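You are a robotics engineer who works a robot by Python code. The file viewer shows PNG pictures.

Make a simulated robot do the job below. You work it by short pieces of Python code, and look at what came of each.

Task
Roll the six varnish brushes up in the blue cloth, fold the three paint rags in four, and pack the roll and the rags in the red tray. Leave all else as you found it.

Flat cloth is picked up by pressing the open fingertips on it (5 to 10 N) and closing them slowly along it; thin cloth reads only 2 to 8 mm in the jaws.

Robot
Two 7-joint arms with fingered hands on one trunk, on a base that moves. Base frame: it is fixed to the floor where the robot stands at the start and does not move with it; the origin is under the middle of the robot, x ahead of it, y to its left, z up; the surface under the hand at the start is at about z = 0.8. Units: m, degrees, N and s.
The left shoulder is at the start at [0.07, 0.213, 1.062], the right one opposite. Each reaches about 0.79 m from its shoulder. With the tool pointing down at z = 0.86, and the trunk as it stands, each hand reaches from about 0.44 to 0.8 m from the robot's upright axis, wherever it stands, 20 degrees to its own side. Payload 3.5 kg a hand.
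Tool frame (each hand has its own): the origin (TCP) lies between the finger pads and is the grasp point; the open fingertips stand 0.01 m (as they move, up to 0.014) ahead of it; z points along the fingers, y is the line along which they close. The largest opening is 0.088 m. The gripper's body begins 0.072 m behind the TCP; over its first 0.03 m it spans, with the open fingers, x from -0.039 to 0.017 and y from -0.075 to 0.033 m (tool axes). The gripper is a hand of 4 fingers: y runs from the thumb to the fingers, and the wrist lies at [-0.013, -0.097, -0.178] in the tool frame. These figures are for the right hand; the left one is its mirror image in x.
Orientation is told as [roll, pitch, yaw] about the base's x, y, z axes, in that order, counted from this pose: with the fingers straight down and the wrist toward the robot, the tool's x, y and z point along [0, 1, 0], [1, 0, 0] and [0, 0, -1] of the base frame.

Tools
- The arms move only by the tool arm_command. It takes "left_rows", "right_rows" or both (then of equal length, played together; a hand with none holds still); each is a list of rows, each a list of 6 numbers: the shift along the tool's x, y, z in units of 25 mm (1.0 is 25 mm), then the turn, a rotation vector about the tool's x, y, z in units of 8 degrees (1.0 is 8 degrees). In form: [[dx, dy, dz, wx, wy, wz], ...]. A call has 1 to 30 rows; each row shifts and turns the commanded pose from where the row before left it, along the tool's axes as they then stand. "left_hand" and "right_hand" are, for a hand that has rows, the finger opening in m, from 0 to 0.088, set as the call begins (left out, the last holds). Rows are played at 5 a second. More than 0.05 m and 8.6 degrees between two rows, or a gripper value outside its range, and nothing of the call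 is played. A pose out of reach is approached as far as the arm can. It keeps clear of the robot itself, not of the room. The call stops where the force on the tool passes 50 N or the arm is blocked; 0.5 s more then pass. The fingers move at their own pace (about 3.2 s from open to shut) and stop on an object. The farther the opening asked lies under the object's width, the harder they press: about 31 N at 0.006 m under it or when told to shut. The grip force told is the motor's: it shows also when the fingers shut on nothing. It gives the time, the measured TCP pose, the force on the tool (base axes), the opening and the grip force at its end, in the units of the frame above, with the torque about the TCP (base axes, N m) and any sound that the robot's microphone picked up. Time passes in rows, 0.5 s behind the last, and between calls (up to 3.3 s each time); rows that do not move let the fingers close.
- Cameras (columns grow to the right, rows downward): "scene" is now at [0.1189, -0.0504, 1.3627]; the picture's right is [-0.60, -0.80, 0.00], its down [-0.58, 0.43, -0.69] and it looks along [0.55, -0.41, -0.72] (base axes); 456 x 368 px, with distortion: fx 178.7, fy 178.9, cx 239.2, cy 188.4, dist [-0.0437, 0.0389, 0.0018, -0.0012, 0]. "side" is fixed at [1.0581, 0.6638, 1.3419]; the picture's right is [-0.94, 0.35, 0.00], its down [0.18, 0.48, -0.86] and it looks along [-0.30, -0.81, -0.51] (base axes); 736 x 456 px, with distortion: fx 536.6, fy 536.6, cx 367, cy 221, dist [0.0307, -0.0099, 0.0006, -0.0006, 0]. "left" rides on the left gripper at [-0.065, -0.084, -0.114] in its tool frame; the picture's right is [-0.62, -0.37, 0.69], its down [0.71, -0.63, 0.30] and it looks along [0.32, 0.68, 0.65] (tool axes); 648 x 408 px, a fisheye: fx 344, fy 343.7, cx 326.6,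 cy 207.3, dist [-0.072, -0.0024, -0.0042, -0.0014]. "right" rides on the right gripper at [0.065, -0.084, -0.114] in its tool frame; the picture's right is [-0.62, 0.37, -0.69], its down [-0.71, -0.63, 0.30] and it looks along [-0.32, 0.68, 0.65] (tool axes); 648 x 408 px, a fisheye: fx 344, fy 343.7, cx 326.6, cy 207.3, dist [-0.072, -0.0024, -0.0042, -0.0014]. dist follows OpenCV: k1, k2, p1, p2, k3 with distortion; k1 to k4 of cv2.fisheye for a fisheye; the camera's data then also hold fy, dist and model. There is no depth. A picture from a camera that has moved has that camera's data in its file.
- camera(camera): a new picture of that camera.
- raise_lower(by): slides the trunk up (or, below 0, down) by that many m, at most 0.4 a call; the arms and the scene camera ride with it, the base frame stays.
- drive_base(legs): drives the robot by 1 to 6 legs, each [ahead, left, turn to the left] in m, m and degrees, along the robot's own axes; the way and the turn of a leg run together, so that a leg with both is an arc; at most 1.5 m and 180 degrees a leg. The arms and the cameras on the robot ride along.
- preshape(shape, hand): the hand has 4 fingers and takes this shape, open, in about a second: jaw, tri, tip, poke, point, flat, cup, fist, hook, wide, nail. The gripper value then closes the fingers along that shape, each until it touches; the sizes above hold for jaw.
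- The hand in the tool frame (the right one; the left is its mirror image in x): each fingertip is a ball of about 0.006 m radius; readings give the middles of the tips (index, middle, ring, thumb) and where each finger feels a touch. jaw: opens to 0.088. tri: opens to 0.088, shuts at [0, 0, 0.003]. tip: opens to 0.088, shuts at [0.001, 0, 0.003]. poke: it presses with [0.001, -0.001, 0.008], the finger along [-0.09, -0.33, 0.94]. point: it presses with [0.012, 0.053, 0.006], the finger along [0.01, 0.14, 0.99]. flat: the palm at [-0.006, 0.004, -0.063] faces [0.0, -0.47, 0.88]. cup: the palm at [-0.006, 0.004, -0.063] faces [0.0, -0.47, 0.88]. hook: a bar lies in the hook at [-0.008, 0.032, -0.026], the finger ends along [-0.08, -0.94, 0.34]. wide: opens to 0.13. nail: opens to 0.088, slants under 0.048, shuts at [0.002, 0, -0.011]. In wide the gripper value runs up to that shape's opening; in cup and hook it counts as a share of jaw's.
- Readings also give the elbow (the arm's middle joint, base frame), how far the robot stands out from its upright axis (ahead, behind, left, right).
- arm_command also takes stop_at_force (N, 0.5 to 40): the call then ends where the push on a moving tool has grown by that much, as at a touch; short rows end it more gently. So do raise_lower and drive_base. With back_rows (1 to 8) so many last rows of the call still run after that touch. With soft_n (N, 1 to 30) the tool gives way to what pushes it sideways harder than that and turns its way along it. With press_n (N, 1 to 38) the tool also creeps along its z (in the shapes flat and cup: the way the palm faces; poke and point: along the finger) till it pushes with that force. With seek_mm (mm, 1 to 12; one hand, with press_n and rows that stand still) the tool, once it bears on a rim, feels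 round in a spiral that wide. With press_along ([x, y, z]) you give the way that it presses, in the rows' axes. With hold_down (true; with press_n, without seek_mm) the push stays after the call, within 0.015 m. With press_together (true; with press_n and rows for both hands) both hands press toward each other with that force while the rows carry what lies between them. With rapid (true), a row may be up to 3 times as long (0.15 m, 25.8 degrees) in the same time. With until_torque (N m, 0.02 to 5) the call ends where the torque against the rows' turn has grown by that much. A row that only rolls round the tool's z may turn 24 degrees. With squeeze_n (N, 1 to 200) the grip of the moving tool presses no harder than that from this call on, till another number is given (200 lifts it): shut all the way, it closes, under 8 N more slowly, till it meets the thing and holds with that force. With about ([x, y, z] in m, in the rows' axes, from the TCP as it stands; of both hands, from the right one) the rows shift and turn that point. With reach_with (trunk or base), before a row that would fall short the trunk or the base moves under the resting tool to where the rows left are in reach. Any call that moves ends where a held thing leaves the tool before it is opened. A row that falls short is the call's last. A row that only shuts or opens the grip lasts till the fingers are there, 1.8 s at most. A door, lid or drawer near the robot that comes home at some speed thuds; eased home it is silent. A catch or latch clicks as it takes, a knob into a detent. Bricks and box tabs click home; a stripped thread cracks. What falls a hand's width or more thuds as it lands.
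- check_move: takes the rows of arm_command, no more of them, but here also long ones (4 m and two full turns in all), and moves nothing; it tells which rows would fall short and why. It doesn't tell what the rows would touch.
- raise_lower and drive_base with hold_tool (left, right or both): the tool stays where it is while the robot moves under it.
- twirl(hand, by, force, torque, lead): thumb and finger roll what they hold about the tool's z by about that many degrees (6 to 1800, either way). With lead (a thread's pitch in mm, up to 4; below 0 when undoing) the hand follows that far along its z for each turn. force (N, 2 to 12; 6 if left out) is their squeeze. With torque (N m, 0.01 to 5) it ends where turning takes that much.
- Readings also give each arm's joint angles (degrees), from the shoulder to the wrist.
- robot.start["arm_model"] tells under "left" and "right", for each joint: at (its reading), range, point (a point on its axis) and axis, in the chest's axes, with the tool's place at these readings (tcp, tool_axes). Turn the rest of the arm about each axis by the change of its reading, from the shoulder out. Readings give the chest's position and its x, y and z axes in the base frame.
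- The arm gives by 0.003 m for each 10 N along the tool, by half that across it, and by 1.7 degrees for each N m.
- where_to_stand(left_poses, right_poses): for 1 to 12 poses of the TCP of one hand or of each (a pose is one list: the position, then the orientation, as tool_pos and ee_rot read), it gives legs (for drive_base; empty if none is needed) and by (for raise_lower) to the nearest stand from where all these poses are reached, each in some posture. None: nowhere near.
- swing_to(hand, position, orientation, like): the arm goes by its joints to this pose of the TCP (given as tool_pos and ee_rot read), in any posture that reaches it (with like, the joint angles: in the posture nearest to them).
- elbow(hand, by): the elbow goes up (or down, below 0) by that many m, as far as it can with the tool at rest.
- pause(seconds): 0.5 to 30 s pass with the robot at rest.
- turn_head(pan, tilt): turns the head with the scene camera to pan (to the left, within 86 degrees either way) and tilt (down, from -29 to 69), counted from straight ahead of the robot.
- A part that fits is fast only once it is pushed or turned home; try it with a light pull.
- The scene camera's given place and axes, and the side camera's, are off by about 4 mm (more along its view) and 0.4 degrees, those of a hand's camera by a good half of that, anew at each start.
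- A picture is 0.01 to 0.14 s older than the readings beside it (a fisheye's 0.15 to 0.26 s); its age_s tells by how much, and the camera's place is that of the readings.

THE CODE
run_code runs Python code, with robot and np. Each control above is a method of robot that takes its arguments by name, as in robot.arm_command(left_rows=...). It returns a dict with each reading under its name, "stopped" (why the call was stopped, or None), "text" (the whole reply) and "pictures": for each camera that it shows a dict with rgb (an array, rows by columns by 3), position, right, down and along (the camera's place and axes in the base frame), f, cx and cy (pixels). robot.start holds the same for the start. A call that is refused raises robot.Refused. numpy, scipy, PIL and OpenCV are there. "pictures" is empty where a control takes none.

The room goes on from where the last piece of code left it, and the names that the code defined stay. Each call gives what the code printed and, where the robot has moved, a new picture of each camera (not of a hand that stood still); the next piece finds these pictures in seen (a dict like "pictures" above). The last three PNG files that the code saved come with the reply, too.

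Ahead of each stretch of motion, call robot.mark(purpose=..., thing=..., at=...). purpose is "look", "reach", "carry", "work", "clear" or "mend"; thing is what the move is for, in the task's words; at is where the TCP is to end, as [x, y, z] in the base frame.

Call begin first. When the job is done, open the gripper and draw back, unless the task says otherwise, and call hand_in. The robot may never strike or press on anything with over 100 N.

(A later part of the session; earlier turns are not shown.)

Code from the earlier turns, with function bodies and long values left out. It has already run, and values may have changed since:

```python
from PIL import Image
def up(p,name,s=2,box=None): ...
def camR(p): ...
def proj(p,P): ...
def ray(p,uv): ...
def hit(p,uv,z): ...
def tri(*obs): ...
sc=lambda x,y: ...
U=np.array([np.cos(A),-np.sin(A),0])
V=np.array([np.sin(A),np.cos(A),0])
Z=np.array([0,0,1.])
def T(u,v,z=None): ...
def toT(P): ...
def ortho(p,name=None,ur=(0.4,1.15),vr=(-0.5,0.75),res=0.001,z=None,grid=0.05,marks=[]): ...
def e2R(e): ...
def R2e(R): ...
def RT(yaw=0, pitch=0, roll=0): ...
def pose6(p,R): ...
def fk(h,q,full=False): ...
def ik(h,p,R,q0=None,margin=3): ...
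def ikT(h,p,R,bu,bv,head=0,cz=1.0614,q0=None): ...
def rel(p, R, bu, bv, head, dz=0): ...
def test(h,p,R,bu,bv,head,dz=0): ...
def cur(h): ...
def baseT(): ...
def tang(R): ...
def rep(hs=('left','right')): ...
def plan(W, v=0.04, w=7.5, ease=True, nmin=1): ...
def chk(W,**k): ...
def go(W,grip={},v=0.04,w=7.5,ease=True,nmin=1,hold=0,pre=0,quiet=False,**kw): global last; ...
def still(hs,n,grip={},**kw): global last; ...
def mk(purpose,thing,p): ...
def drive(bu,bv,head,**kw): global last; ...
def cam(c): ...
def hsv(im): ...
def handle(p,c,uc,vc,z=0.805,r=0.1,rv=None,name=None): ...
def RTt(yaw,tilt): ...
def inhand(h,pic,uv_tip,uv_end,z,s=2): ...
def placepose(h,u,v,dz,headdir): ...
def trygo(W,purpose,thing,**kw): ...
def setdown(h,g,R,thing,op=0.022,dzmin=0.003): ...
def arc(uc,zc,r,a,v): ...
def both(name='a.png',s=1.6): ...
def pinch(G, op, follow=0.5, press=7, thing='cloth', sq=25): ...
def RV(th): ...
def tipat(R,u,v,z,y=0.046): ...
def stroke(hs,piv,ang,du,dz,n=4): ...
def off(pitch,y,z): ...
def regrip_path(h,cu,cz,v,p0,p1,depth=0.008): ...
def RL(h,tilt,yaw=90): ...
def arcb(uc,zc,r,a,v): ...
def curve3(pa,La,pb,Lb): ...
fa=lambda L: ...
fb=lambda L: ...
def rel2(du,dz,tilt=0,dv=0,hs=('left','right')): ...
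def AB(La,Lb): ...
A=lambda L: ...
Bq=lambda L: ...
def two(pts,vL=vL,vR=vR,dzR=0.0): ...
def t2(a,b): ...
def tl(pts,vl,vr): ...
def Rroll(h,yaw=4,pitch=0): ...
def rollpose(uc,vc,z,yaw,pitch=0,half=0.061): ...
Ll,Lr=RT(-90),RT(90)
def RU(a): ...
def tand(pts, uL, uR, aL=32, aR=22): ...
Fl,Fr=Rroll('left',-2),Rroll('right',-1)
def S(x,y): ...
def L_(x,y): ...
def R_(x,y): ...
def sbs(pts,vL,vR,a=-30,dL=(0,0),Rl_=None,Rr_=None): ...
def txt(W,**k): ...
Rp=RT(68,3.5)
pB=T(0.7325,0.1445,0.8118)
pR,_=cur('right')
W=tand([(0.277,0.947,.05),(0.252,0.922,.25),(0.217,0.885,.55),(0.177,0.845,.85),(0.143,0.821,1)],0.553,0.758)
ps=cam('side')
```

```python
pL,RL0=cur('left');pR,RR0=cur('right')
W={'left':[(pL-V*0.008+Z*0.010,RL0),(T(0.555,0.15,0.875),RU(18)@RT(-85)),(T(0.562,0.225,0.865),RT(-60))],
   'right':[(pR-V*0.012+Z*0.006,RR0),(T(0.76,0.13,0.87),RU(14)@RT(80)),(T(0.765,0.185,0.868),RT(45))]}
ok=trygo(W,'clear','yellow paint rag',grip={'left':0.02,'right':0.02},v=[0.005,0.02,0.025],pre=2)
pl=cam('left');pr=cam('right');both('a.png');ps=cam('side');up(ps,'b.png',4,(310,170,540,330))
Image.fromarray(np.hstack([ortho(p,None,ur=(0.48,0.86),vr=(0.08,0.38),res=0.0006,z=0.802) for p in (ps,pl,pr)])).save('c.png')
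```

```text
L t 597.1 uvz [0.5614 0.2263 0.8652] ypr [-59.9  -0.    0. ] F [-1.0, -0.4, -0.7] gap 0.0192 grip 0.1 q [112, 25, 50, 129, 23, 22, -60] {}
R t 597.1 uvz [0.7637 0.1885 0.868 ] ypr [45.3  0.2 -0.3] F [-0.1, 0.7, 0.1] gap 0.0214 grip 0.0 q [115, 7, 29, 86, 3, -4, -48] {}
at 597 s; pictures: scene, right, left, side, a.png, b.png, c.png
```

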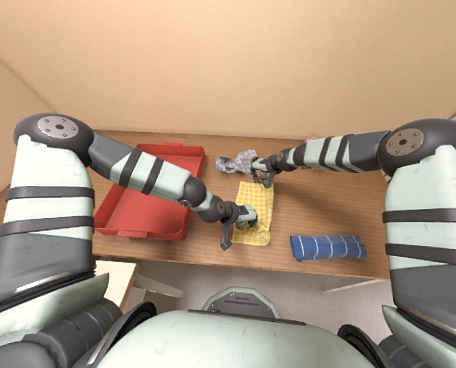

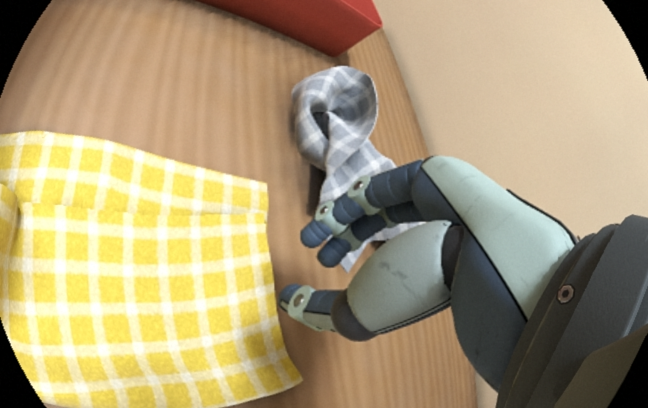

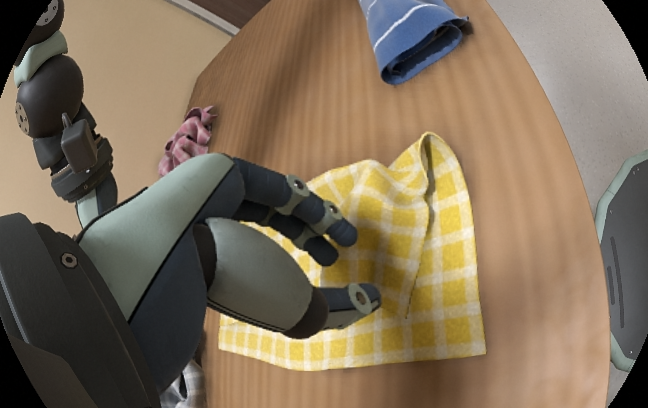

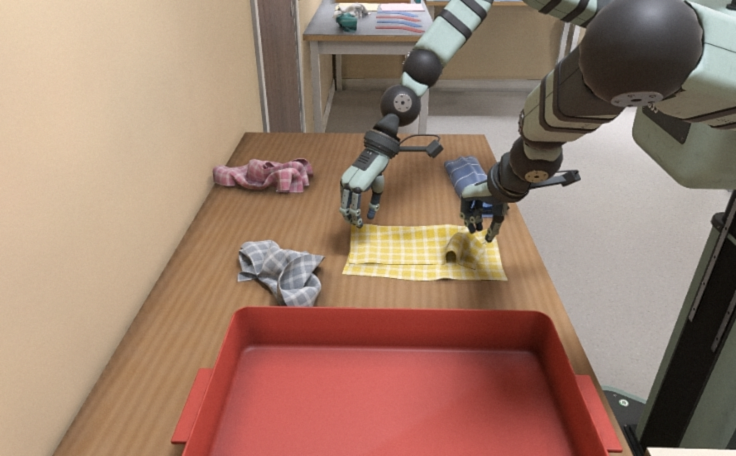

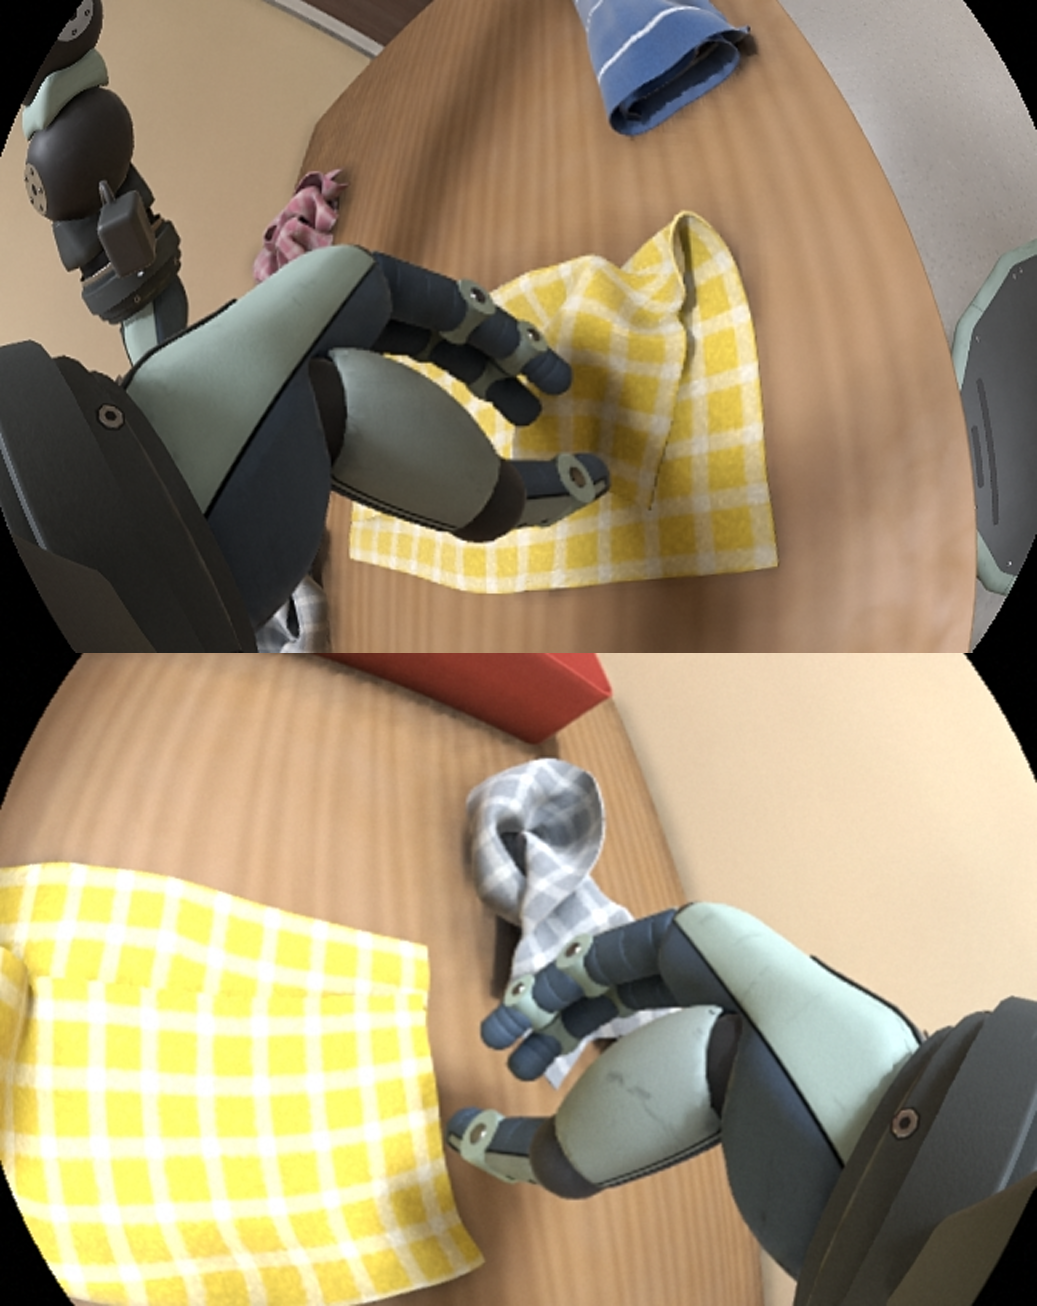

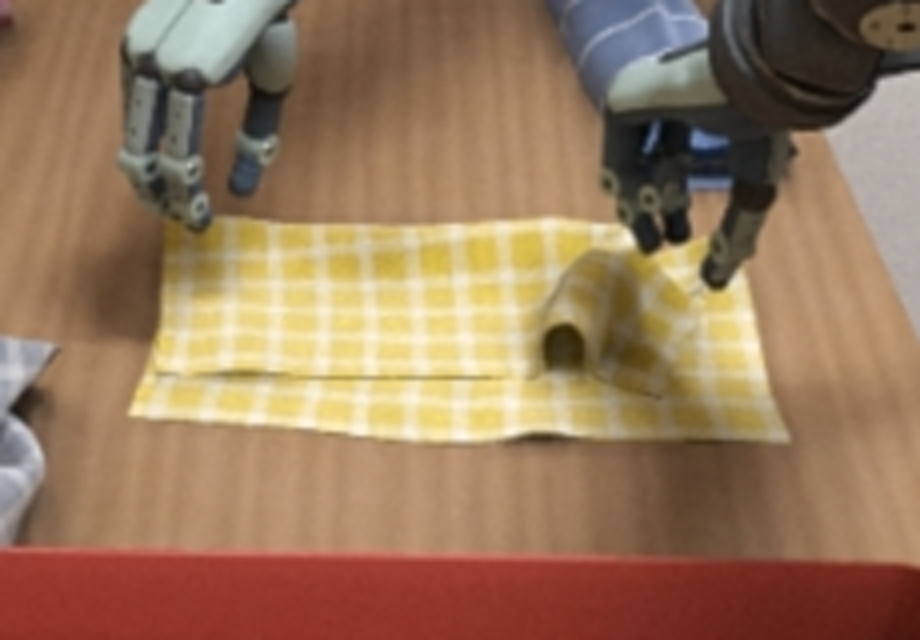

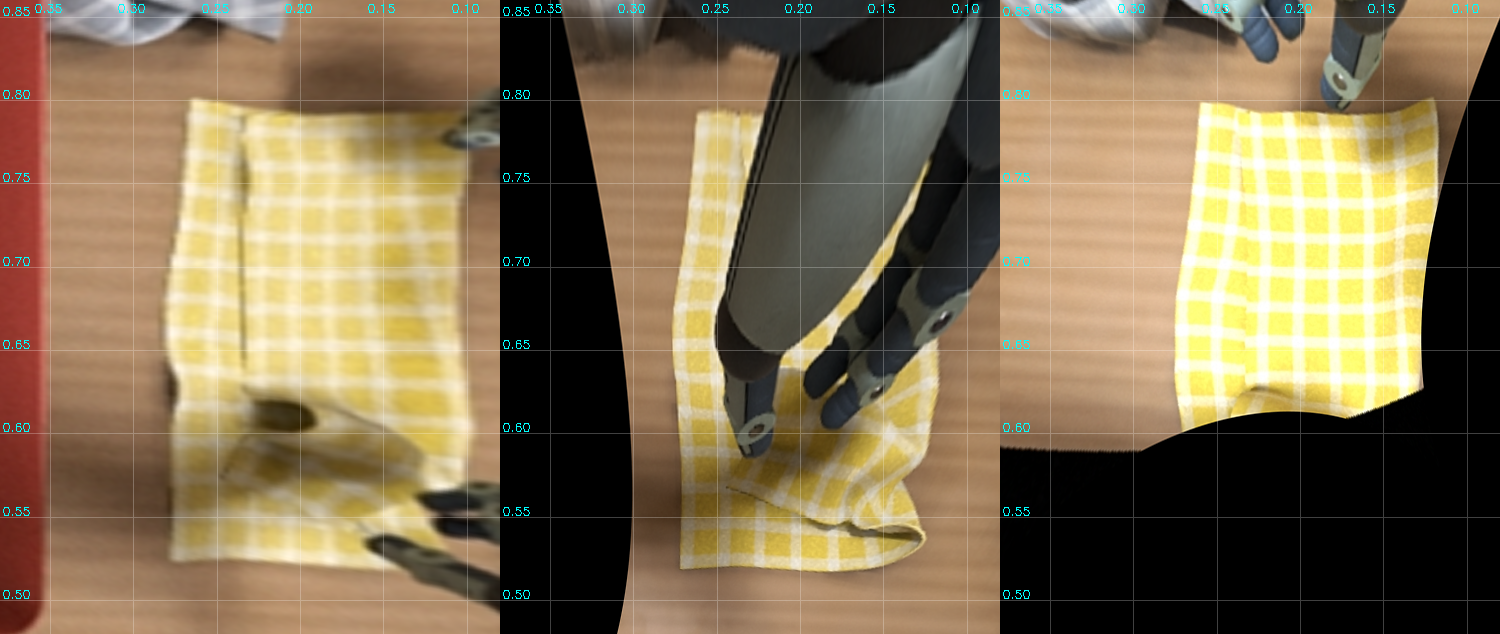

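```python
Ra=RT(-55);Rb=RT(40)
a0=T(0.5745,0.229,0.8125);b0=T(0.780,0.222,0.8125)
W={'left':[(a0+Z*0.022-U*0.004,Ra),(a0,Ra)],'right':[(b0+Z*0.022,Rb),(b0,Rb)]}
ok=trygo(W,'work','yellow paint rag',grip={'left':0.0,'right':0.0},v=[0.012,0.007])
if ok:
    still(['left','right'],3,press_n=3,hold_down=True)
    pL,_=cur('left');pR,_=cur('right')
    go({'left':[(pL-U*0.044+V*0.018,Ra)],'right':[(pR+V*0.016+U*0.001,Rb)]},v=0.007,press_n=3)
pl=cam('left');pr=cam('right');both('a.png');ps=cam('side');up(ps,'b.png',4,(310,170,540,330))
```

```text
L t 599.9 uvz [0.5745 0.2289 0.8129] ypr [-55.4   0.1   0.1] F [-0.7, -0.9, -0.6] gap 0.0 grip 13.5 q [104, 23, 46, 122, 17, 28, -64] {}
R t 599.9 uvz [0.7804 0.2213 0.813 ] ypr [40.  -0.2 -0.1] F [-0.2, 0.9, 0.3] gap 0.0 grip 14.1 q [105, 0, 30, 74, 6, -2, -42] {}
L t 601.1 uvz [0.5746 0.2289 0.8084] ypr [-55.4   0.1   0.1] F [-0.8, -1.4, -0.2] gap 0.0 grip 13.9 q [103, 22, 46, 122, 17, 29, -64] {}
R t 601.1 uvz [0.7803 0.2211 0.81  ] ypr [40.  -0.2 -0.1] F [-0.3, 0.6, 0.5] gap 0.0 grip 14.6 q [104, 0, 30, 74, 6, -2, -42] {}
L t 603.1 uvz [0.5323 0.2457 0.8085] ypr [-54.5   0.3   0. ] F [1.6, -2.8, 4.4] gap 0.0 grip 13.8 q [103, 25, 43, 131, 15, 37, -65] {}
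R t 603.1 uvz [0.7804 0.2377 0.8092] ypr [40.  -0.   0.3] F [-2.1, 1.0, 3.9] gap 0.0 grip 13.3 q [104, -2, 30, 72, 7, -2, -41] {}
at 605 s; pictures: scene, right, left, side, a.png, b.png
```

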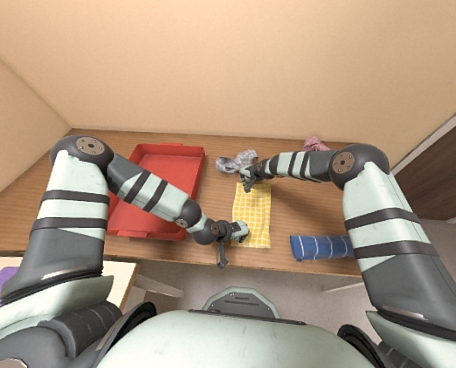

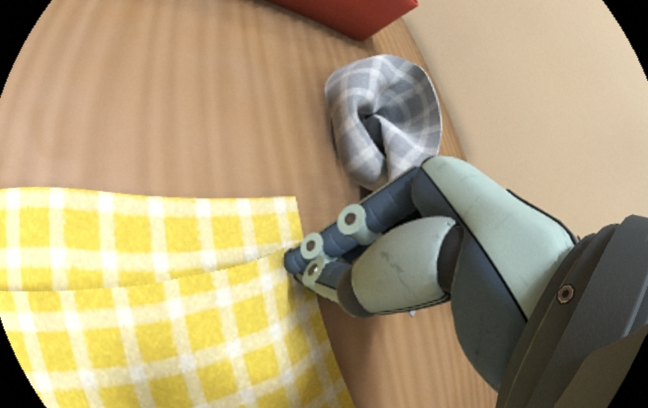

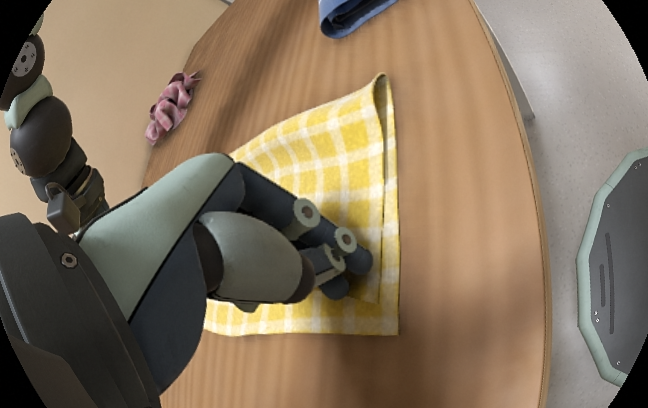

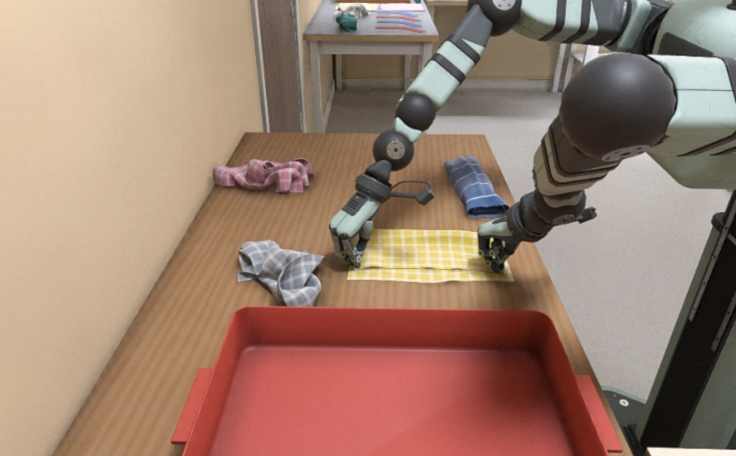

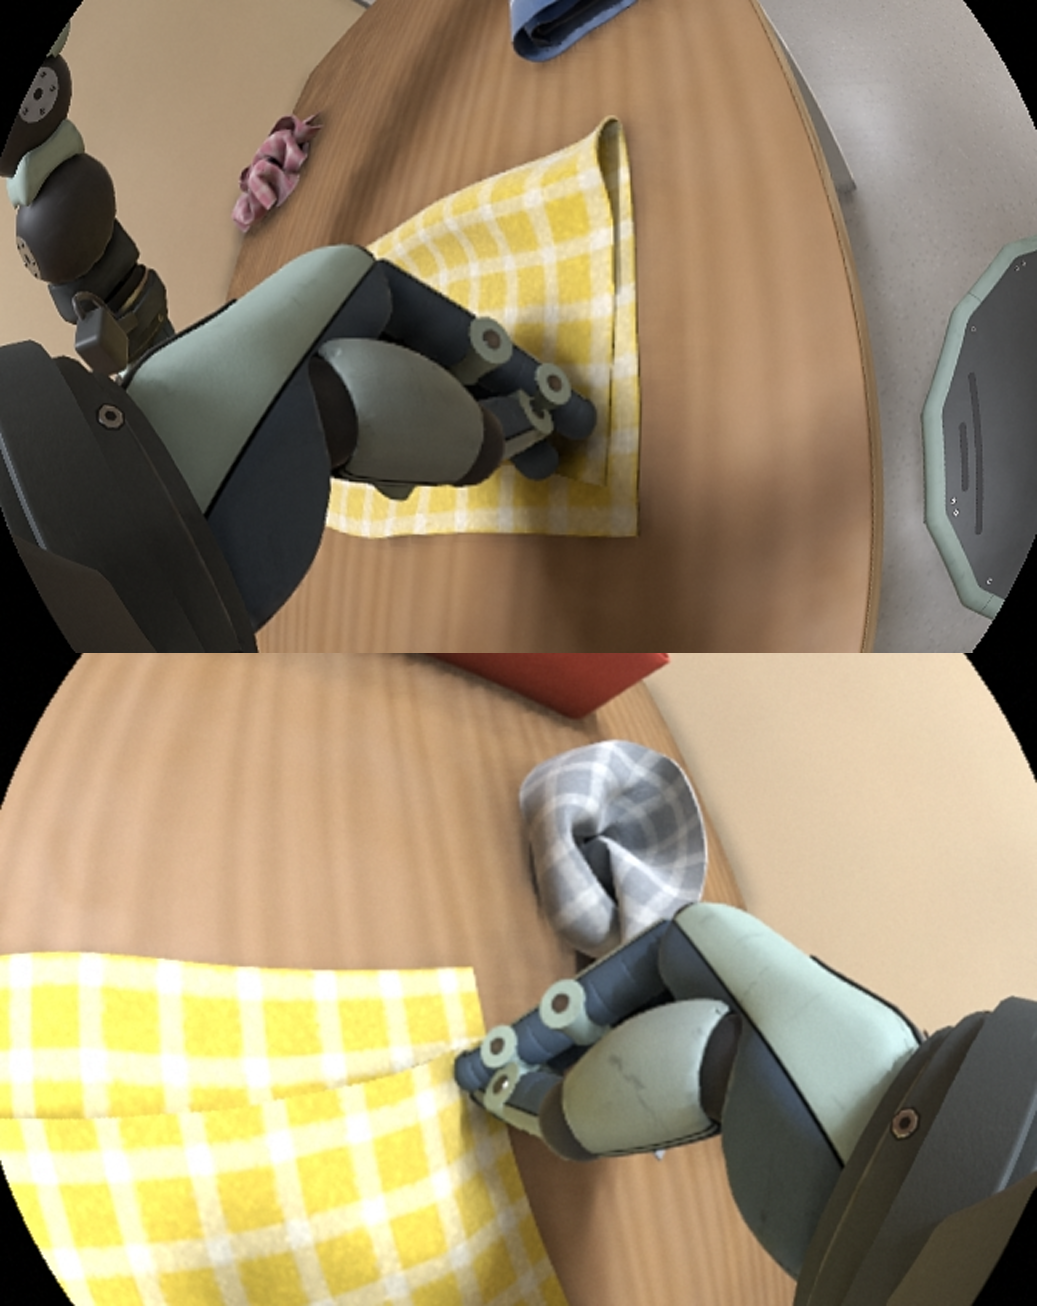

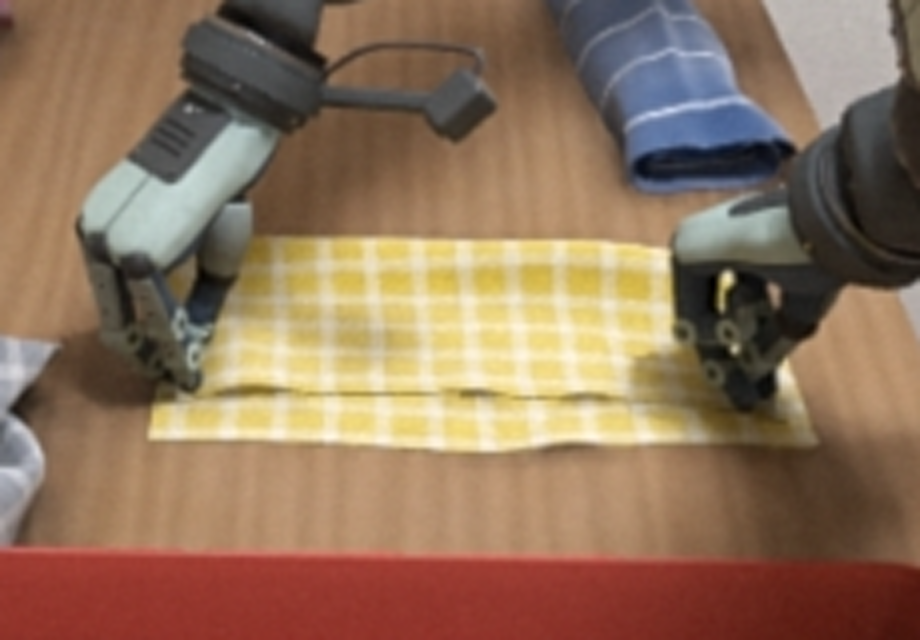

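```python
pc=cam('scene')
Image.fromarray(np.hstack([ortho(p,None,ur=(0.48,0.84),vr=(0.10,0.32),res=0.0005,z=0.801) for p in (ps,pl,pr)])).save('c.png')
```

```text
at 607 s; pictures: c.png
```

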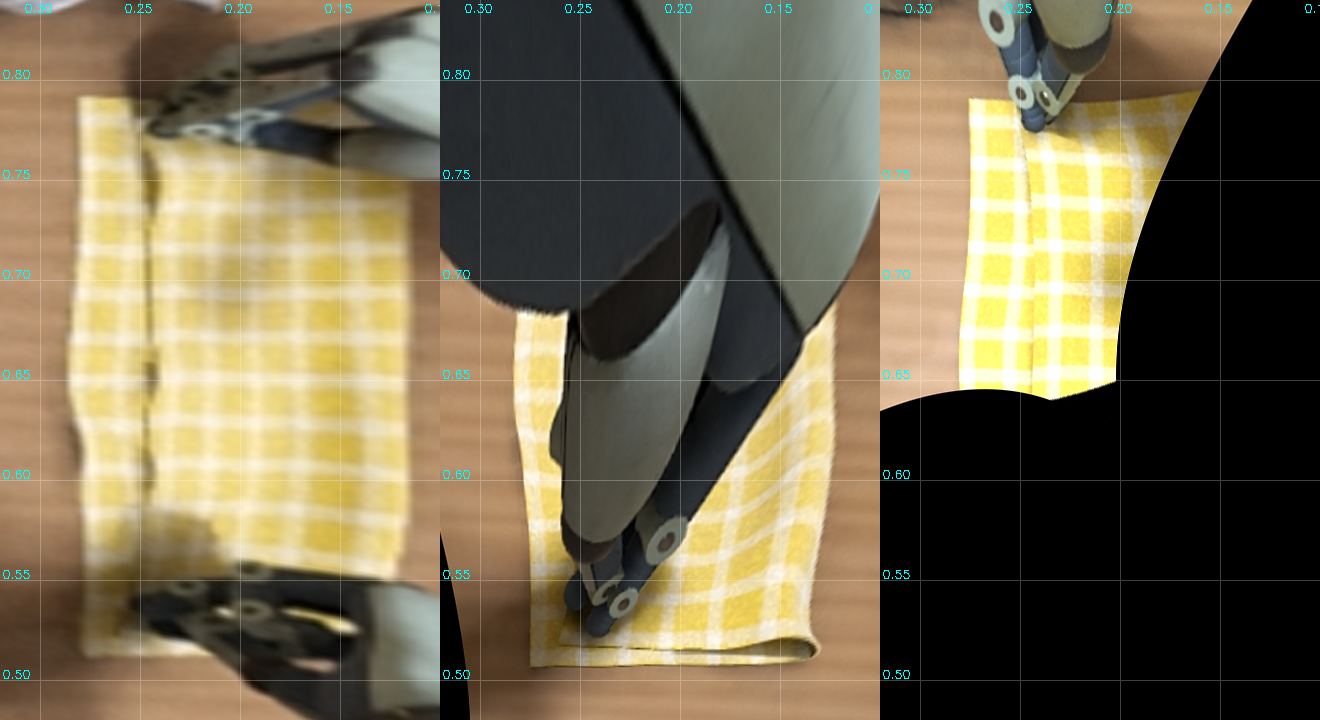

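```python
pL,RL0=cur('left');pR,RR0=cur('right')
a=T(0.6465,0.263,0.8112);b=T(0.6505,0.144,0.8125)
W={'left':[(pL+Z*0.015,RL0),(T(0.59,0.275,0.86),RT(-32)),(a+Z*0.03,Fl),(a+Z*0.005,Fl)],
   'right':[(pR+Z*0.015,RR0),(T(0.725,0.165,0.865),RT(25)),(b+Z*0.03,Fr),(b+Z*0.005,Fr)]}
ok=trygo(W,'reach','yellow paint rag',grip={'left':0.034,'right':0.034},v=[0.012,0.025,0.025,0.012])
pl=cam('left');pr=cam('right');both('a.png');ps=cam('side')
Image.fromarray(np.hstack([ortho(p,None,ur=(0.48,0.84),vr=(0.10,0.32),res=0.0005,z=0.801,marks=[toT(cur('left')[0])[:2],toT(cur('right')[0])[:2]]) for p in (ps,pl,pr)])).save('c.png')
```

```text
L t 611.4 uvz [0.6456 0.2632 0.8133] ypr [-9.1 -0.3 -7. ] F [-0.7, -0.1, -1.2] gap 0.0324 grip 0.0 q [106, 16, 46, 116, 37, 38, -7] {}
R t 611.4 uvz [0.6514 0.1433 0.8159] ypr [ 8.9 -0.1  7. ] F [-0.2, 0.8, 0.3] gap 0.0344 grip 0.0 q [115, 11, 30, 118, 20, 34, -8] {}
at 612 s; pictures: scene, right, left, side, a.png, c.png
```

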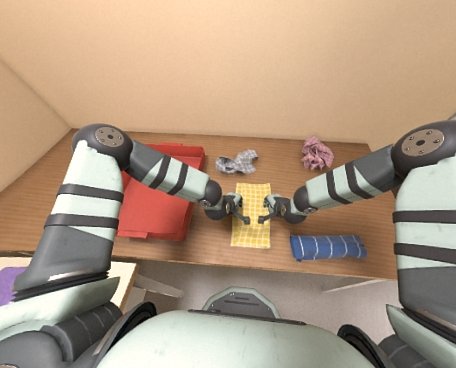

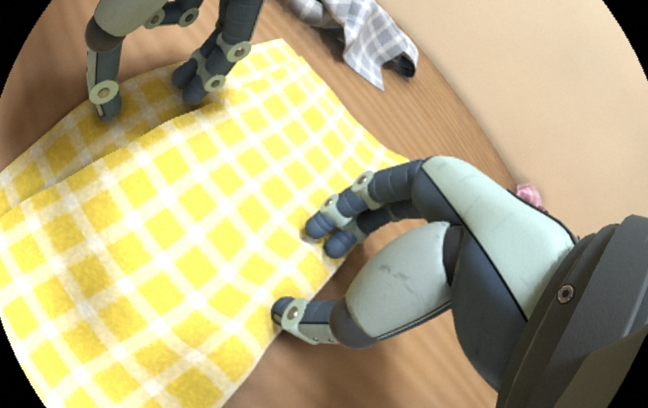

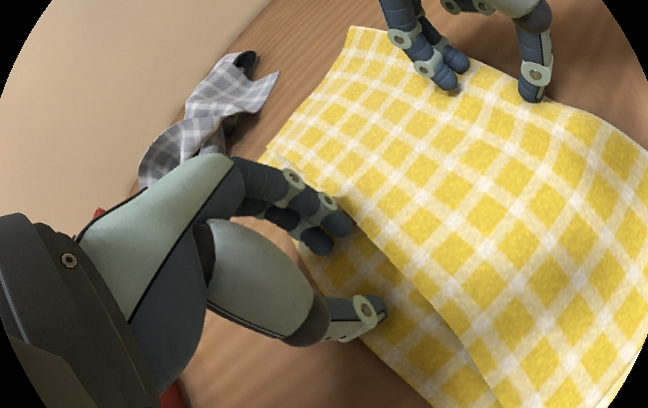

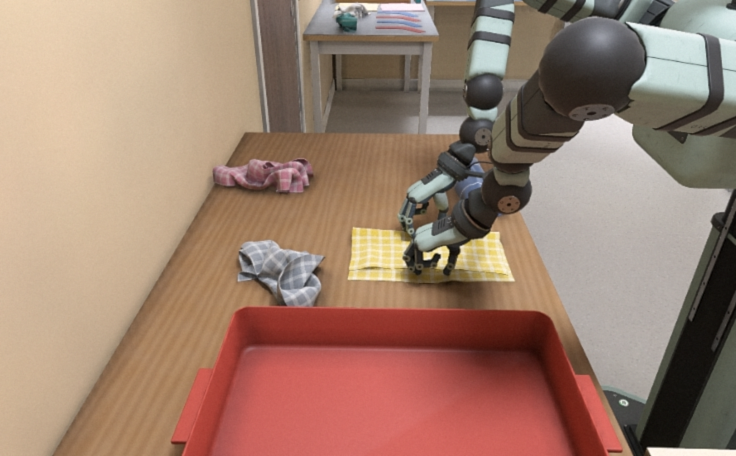

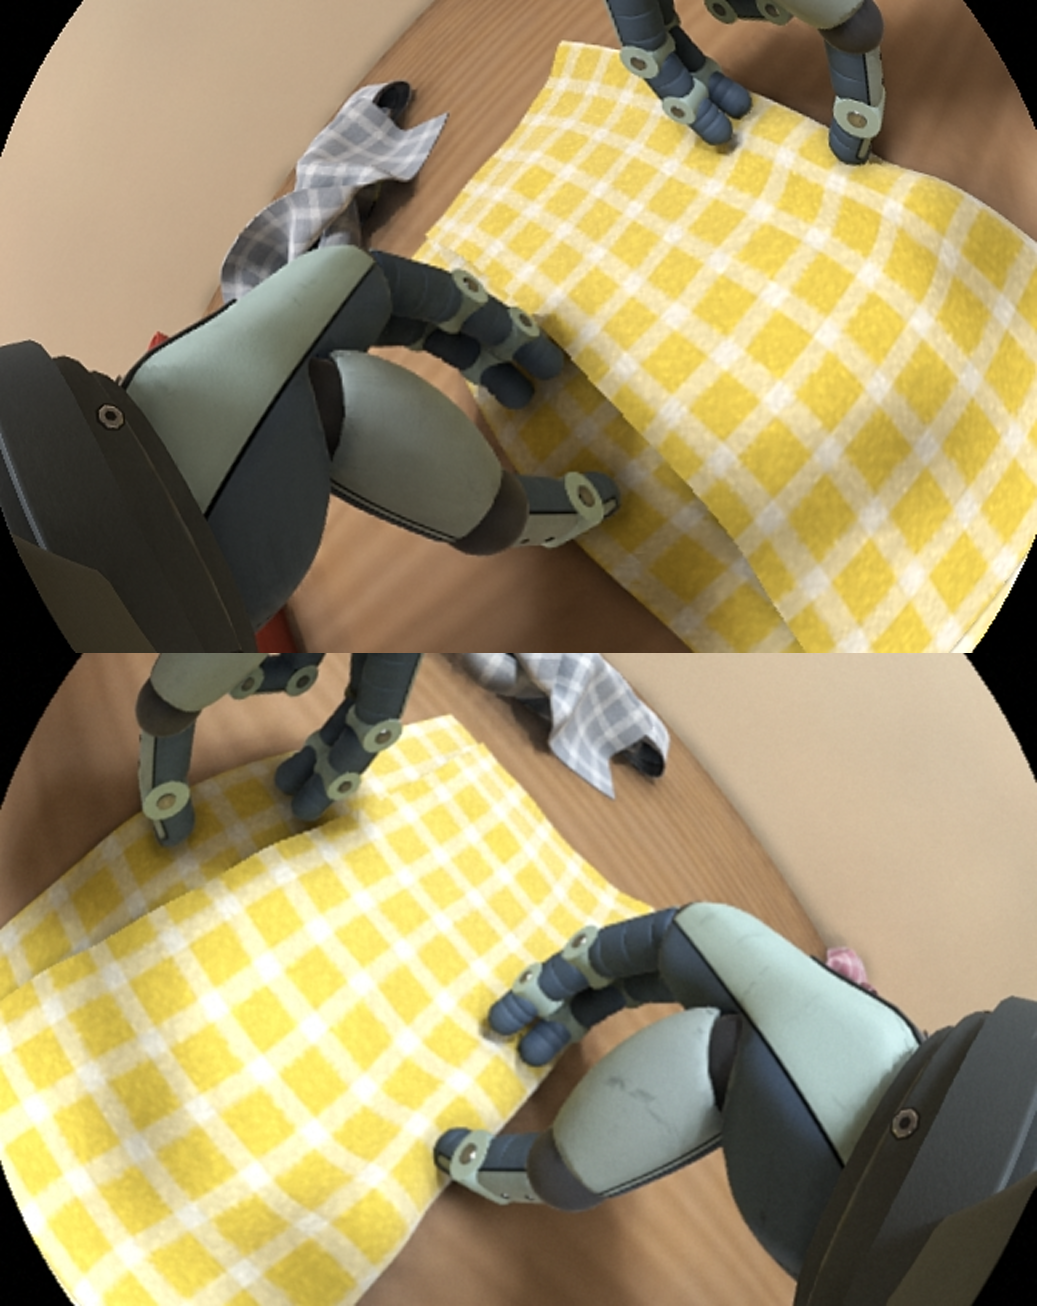

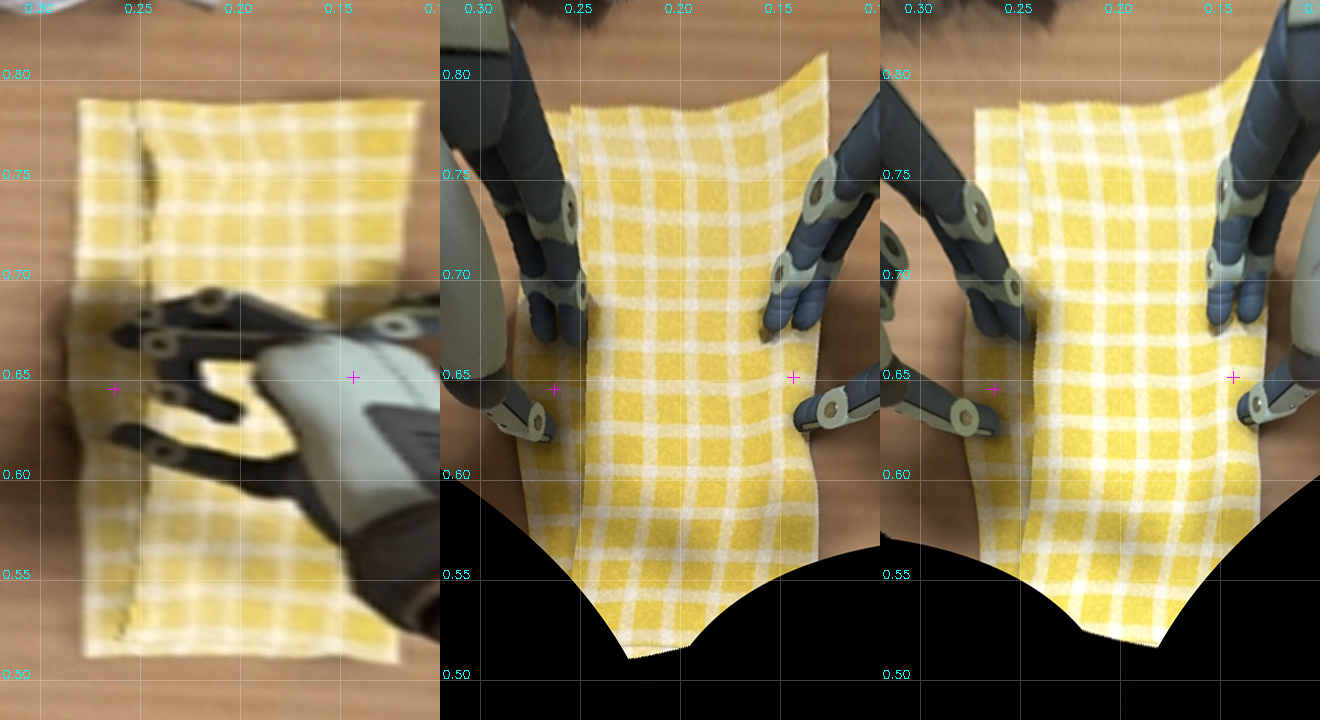

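```python
a=T(0.6455,0.2625,0.8110);b=T(0.6475,0.1505,0.8130)
mk('work','yellow paint rag',a)
pinch({'left':(a,Fl),'right':(b,Fr)},0.034,follow=0.0,press=6,sq=14)
W={'left':[(T(0.646,0.2625,0.83),Fl),(T(0.646,0.263,0.87),Fl)],'right':[(T(0.647,0.1505,0.83),Fr),(T(0.647,0.151,0.87),Fr)]}
ok=trygo(W,'work','yellow paint rag',v=0.01)
pl=cam('left');pr=cam('right');both('a.png');ps=cam('side');up(ps,'b.png',4,(310,150,540,330))
```

```text
L t 613.8 uvz [0.6454 0.2609 0.8094] ypr [-9.2  0.4 -6.9] F [-0.4, -0.1, 6.8] gap 0.0332 grip 0.1 q [105, 15, 46, 115, 36, 39, -8] {}
R t 613.8 uvz [0.6477 0.1513 0.8099] ypr [8.8 0.6 6.9] F [-0.9, -0.6, 8.1] gap 0.0348 grip 0.2 q [114, 10, 31, 117, 21, 36, -6] {}
L t 617.9 uvz [0.6453 0.2598 0.8091] ypr [-9.2  0.3 -7.2] F [-1.7, -2.5, 6.3] gap 0.0 grip 14.0 q [105, 15, 46, 115, 36, 39, -8] {}
R t 617.9 uvz [0.6473 0.1523 0.8109] ypr [8.9 0.5 7.1] F [0.1, 2.6, 5.7] gap 0.0 grip 13.7 q [114, 10, 31, 117, 21, 36, -6] {}
left [[-0.0037, -0.002, 0.0025], [0.0078, 0.0026, 0.0023], [0.0214, -0.004, -0.0546], [0.0034, -0.0083, 0.0028]]
right [[0.0081, 0.0023, 0.004], [-0.0058, 0.0025, 0.0028], [-0.0208, -0.0042, -0.0547], [-0.0007, -0.0101, 0.0044]]
L t 620.0 uvz [0.6451 0.2641 0.866 ] ypr [-9.2 -0.1 -6.6] F [-0.9, -1.5, -1.0] gap 0.0 grip 14.2 q [115, 17, 49, 121, 43, 32, -1] {}
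R t 620.0 uvz [0.6472 0.1506 0.8674] ypr [ 8.9 -0.1  7.2] F [0.5, 1.7, 0.1] gap 0.0 grip 14.9 q [124, 12, 33, 122, 25, 29, -2] {}
at 620 s; pictures: scene, right, left, side, a.png, b.png
```

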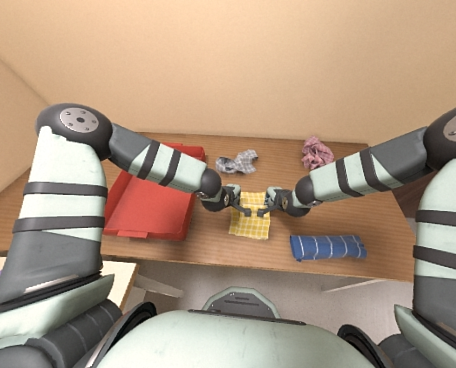

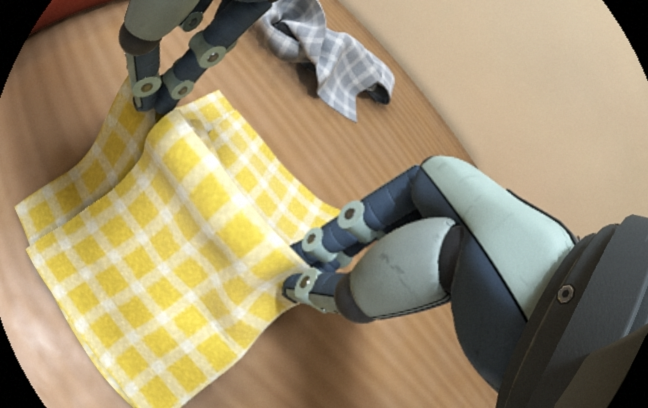

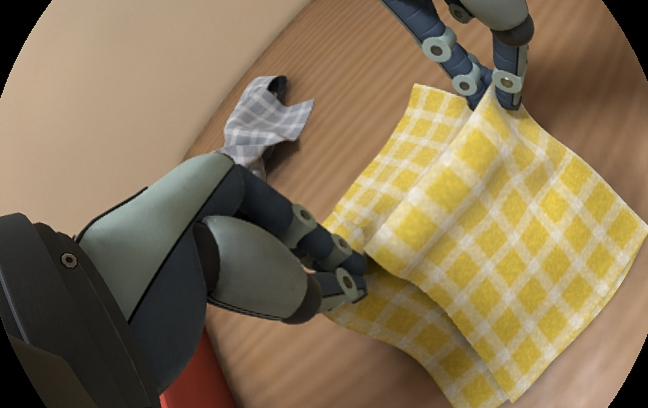

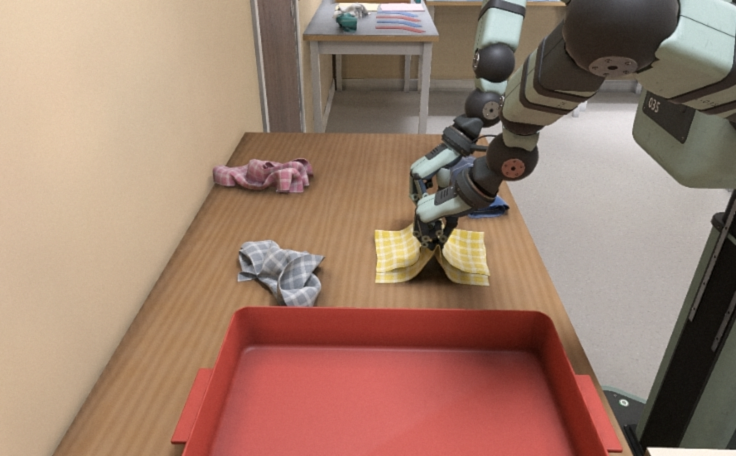

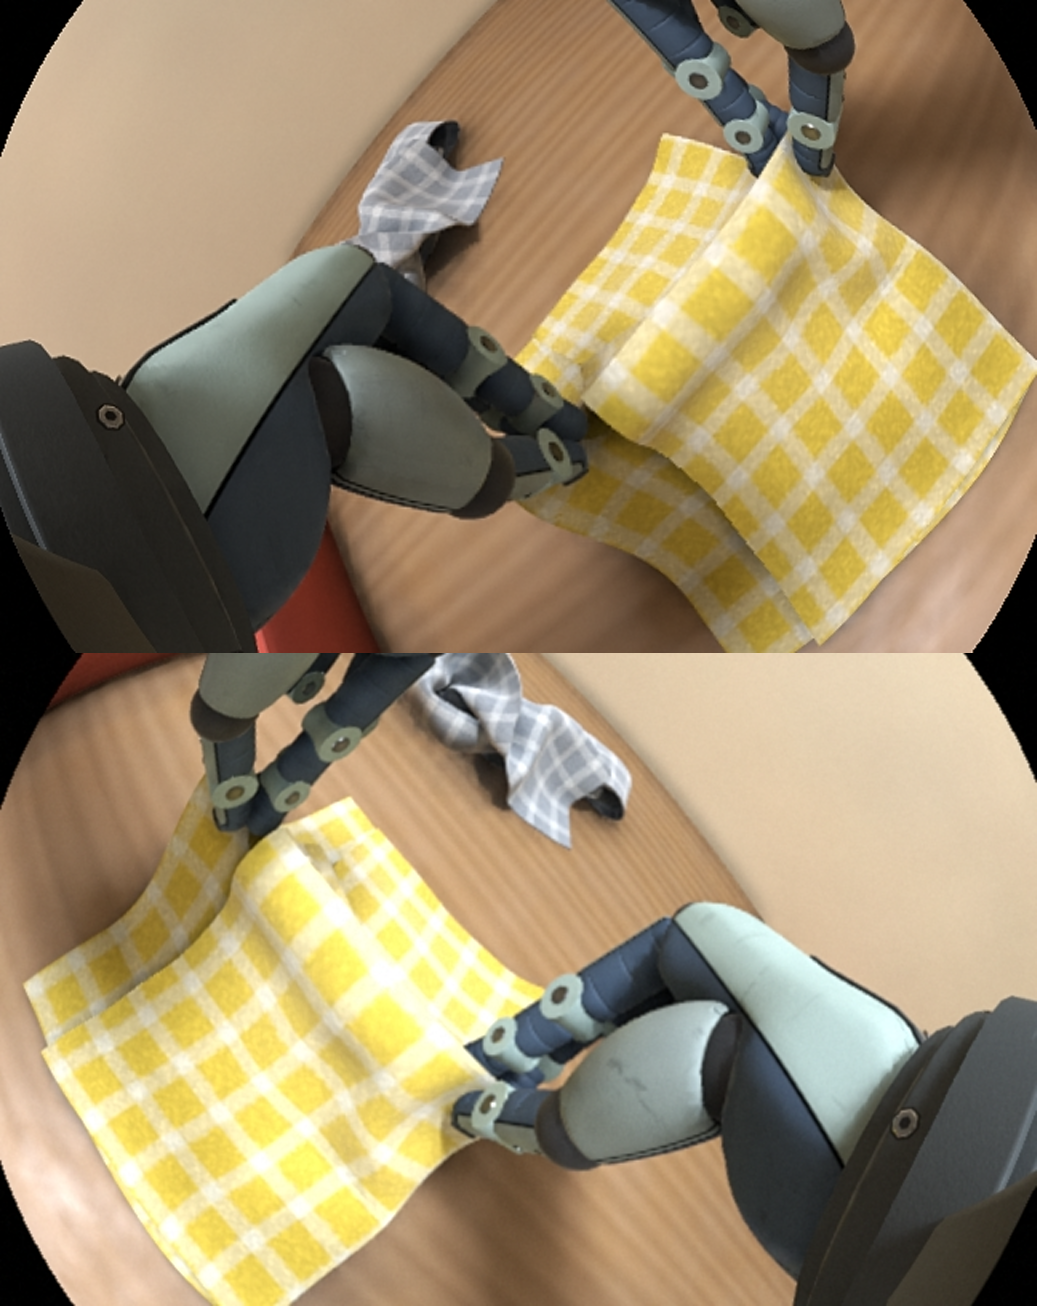

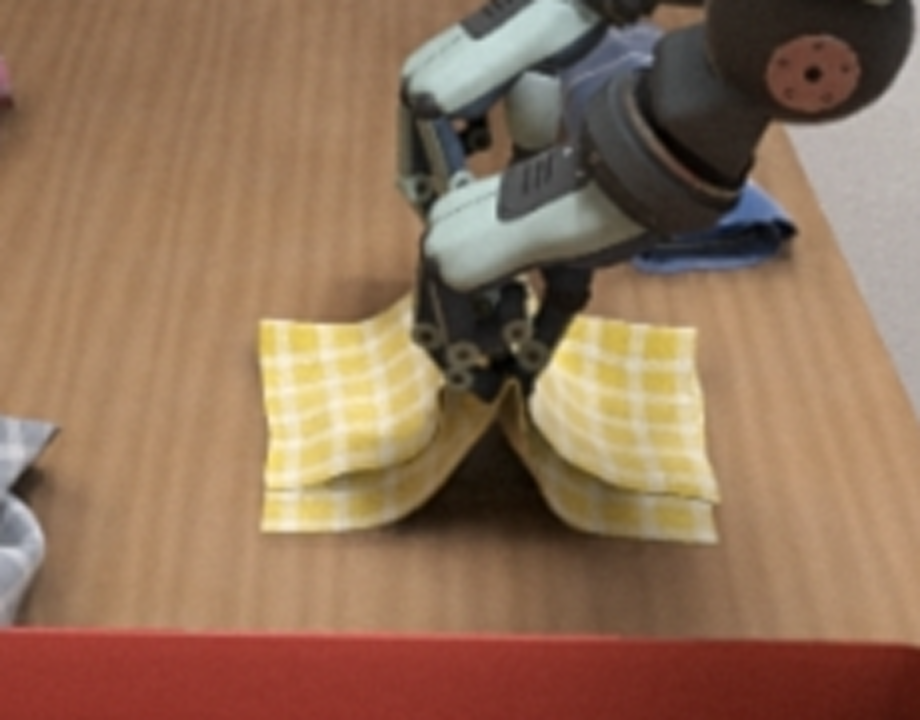

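```python
W={'left':[(T(0.646,0.266,0.95),Fl),(T(0.66,0.29,1.03),Fl)],'right':[(T(0.647,0.153,0.95),Fr),(T(0.661,0.177,1.03),Fr)]}
ok=trygo(W,'carry','yellow paint rag',v=0.022)
pl=cam('left');pr=cam('right');both('a.png');ps=cam('side');up(ps,'b.png',4,(310,90,540,290))
for bu,bv,hd in [(0.27,0.32,15),(0.29,0.30,12),(0.29,0.30,0)]:
    out=[]
    for u,z,pt in [(0.895,0.94,0),(0.85,0.885,10),(0.775,0.822,22)]:
        for h,v,R in (('left',0.605,Fl),('right',0.492,Fr)):
            out.append(test(h,T(u,v,z),RV(-pt)@R,bu,bv,hd))
    print(bu,bv,hd,out)
```

```text
L t 622.1 uvz [0.6613 0.2905 1.0304] ypr [-8.7 -0.1 -7.1] F [-1.0, -1.2, -1.2] gap 0.0 grip 14.1 q [137, 28, 59, 122, 52, 5, -4] {}
R t 622.1 uvz [0.6616 0.1776 1.0293] ypr [ 9.3 -0.2  6.8] F [0.0, 2.0, 0.0] gap 0.0 grip 13.6 q [148, 14, 44, 120, 34, 0, 3] {}
0.27 0.32 15 [([[0.075, 0.0, 0.0]], 0.0), ([[0.075, 0.0, 0.0]], 0.0), 'ok', 'ok', 'ok', 'ok']
0.29 0.3 12 [([[0.075, 0.0, 0.0]], 0.0), ([[0.0, 0.0, 15.0]], 0.0), 'ok', ([[0.0, 0.075, 0.0]], 0.0), 'ok', 'ok']
0.29 0.3 0 ['ok', ([[0.0, 0.075, 0.0], [0.0, 0.0, 15.0]], 0.0), 'ok', ([[0.15, 0.0, 0.0]], 0.0), 'ok', ([[0.0, 0.075, 0.0]], 0.0)]
at 624 s; pictures: scene, right, left, side, a.png, b.png
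```

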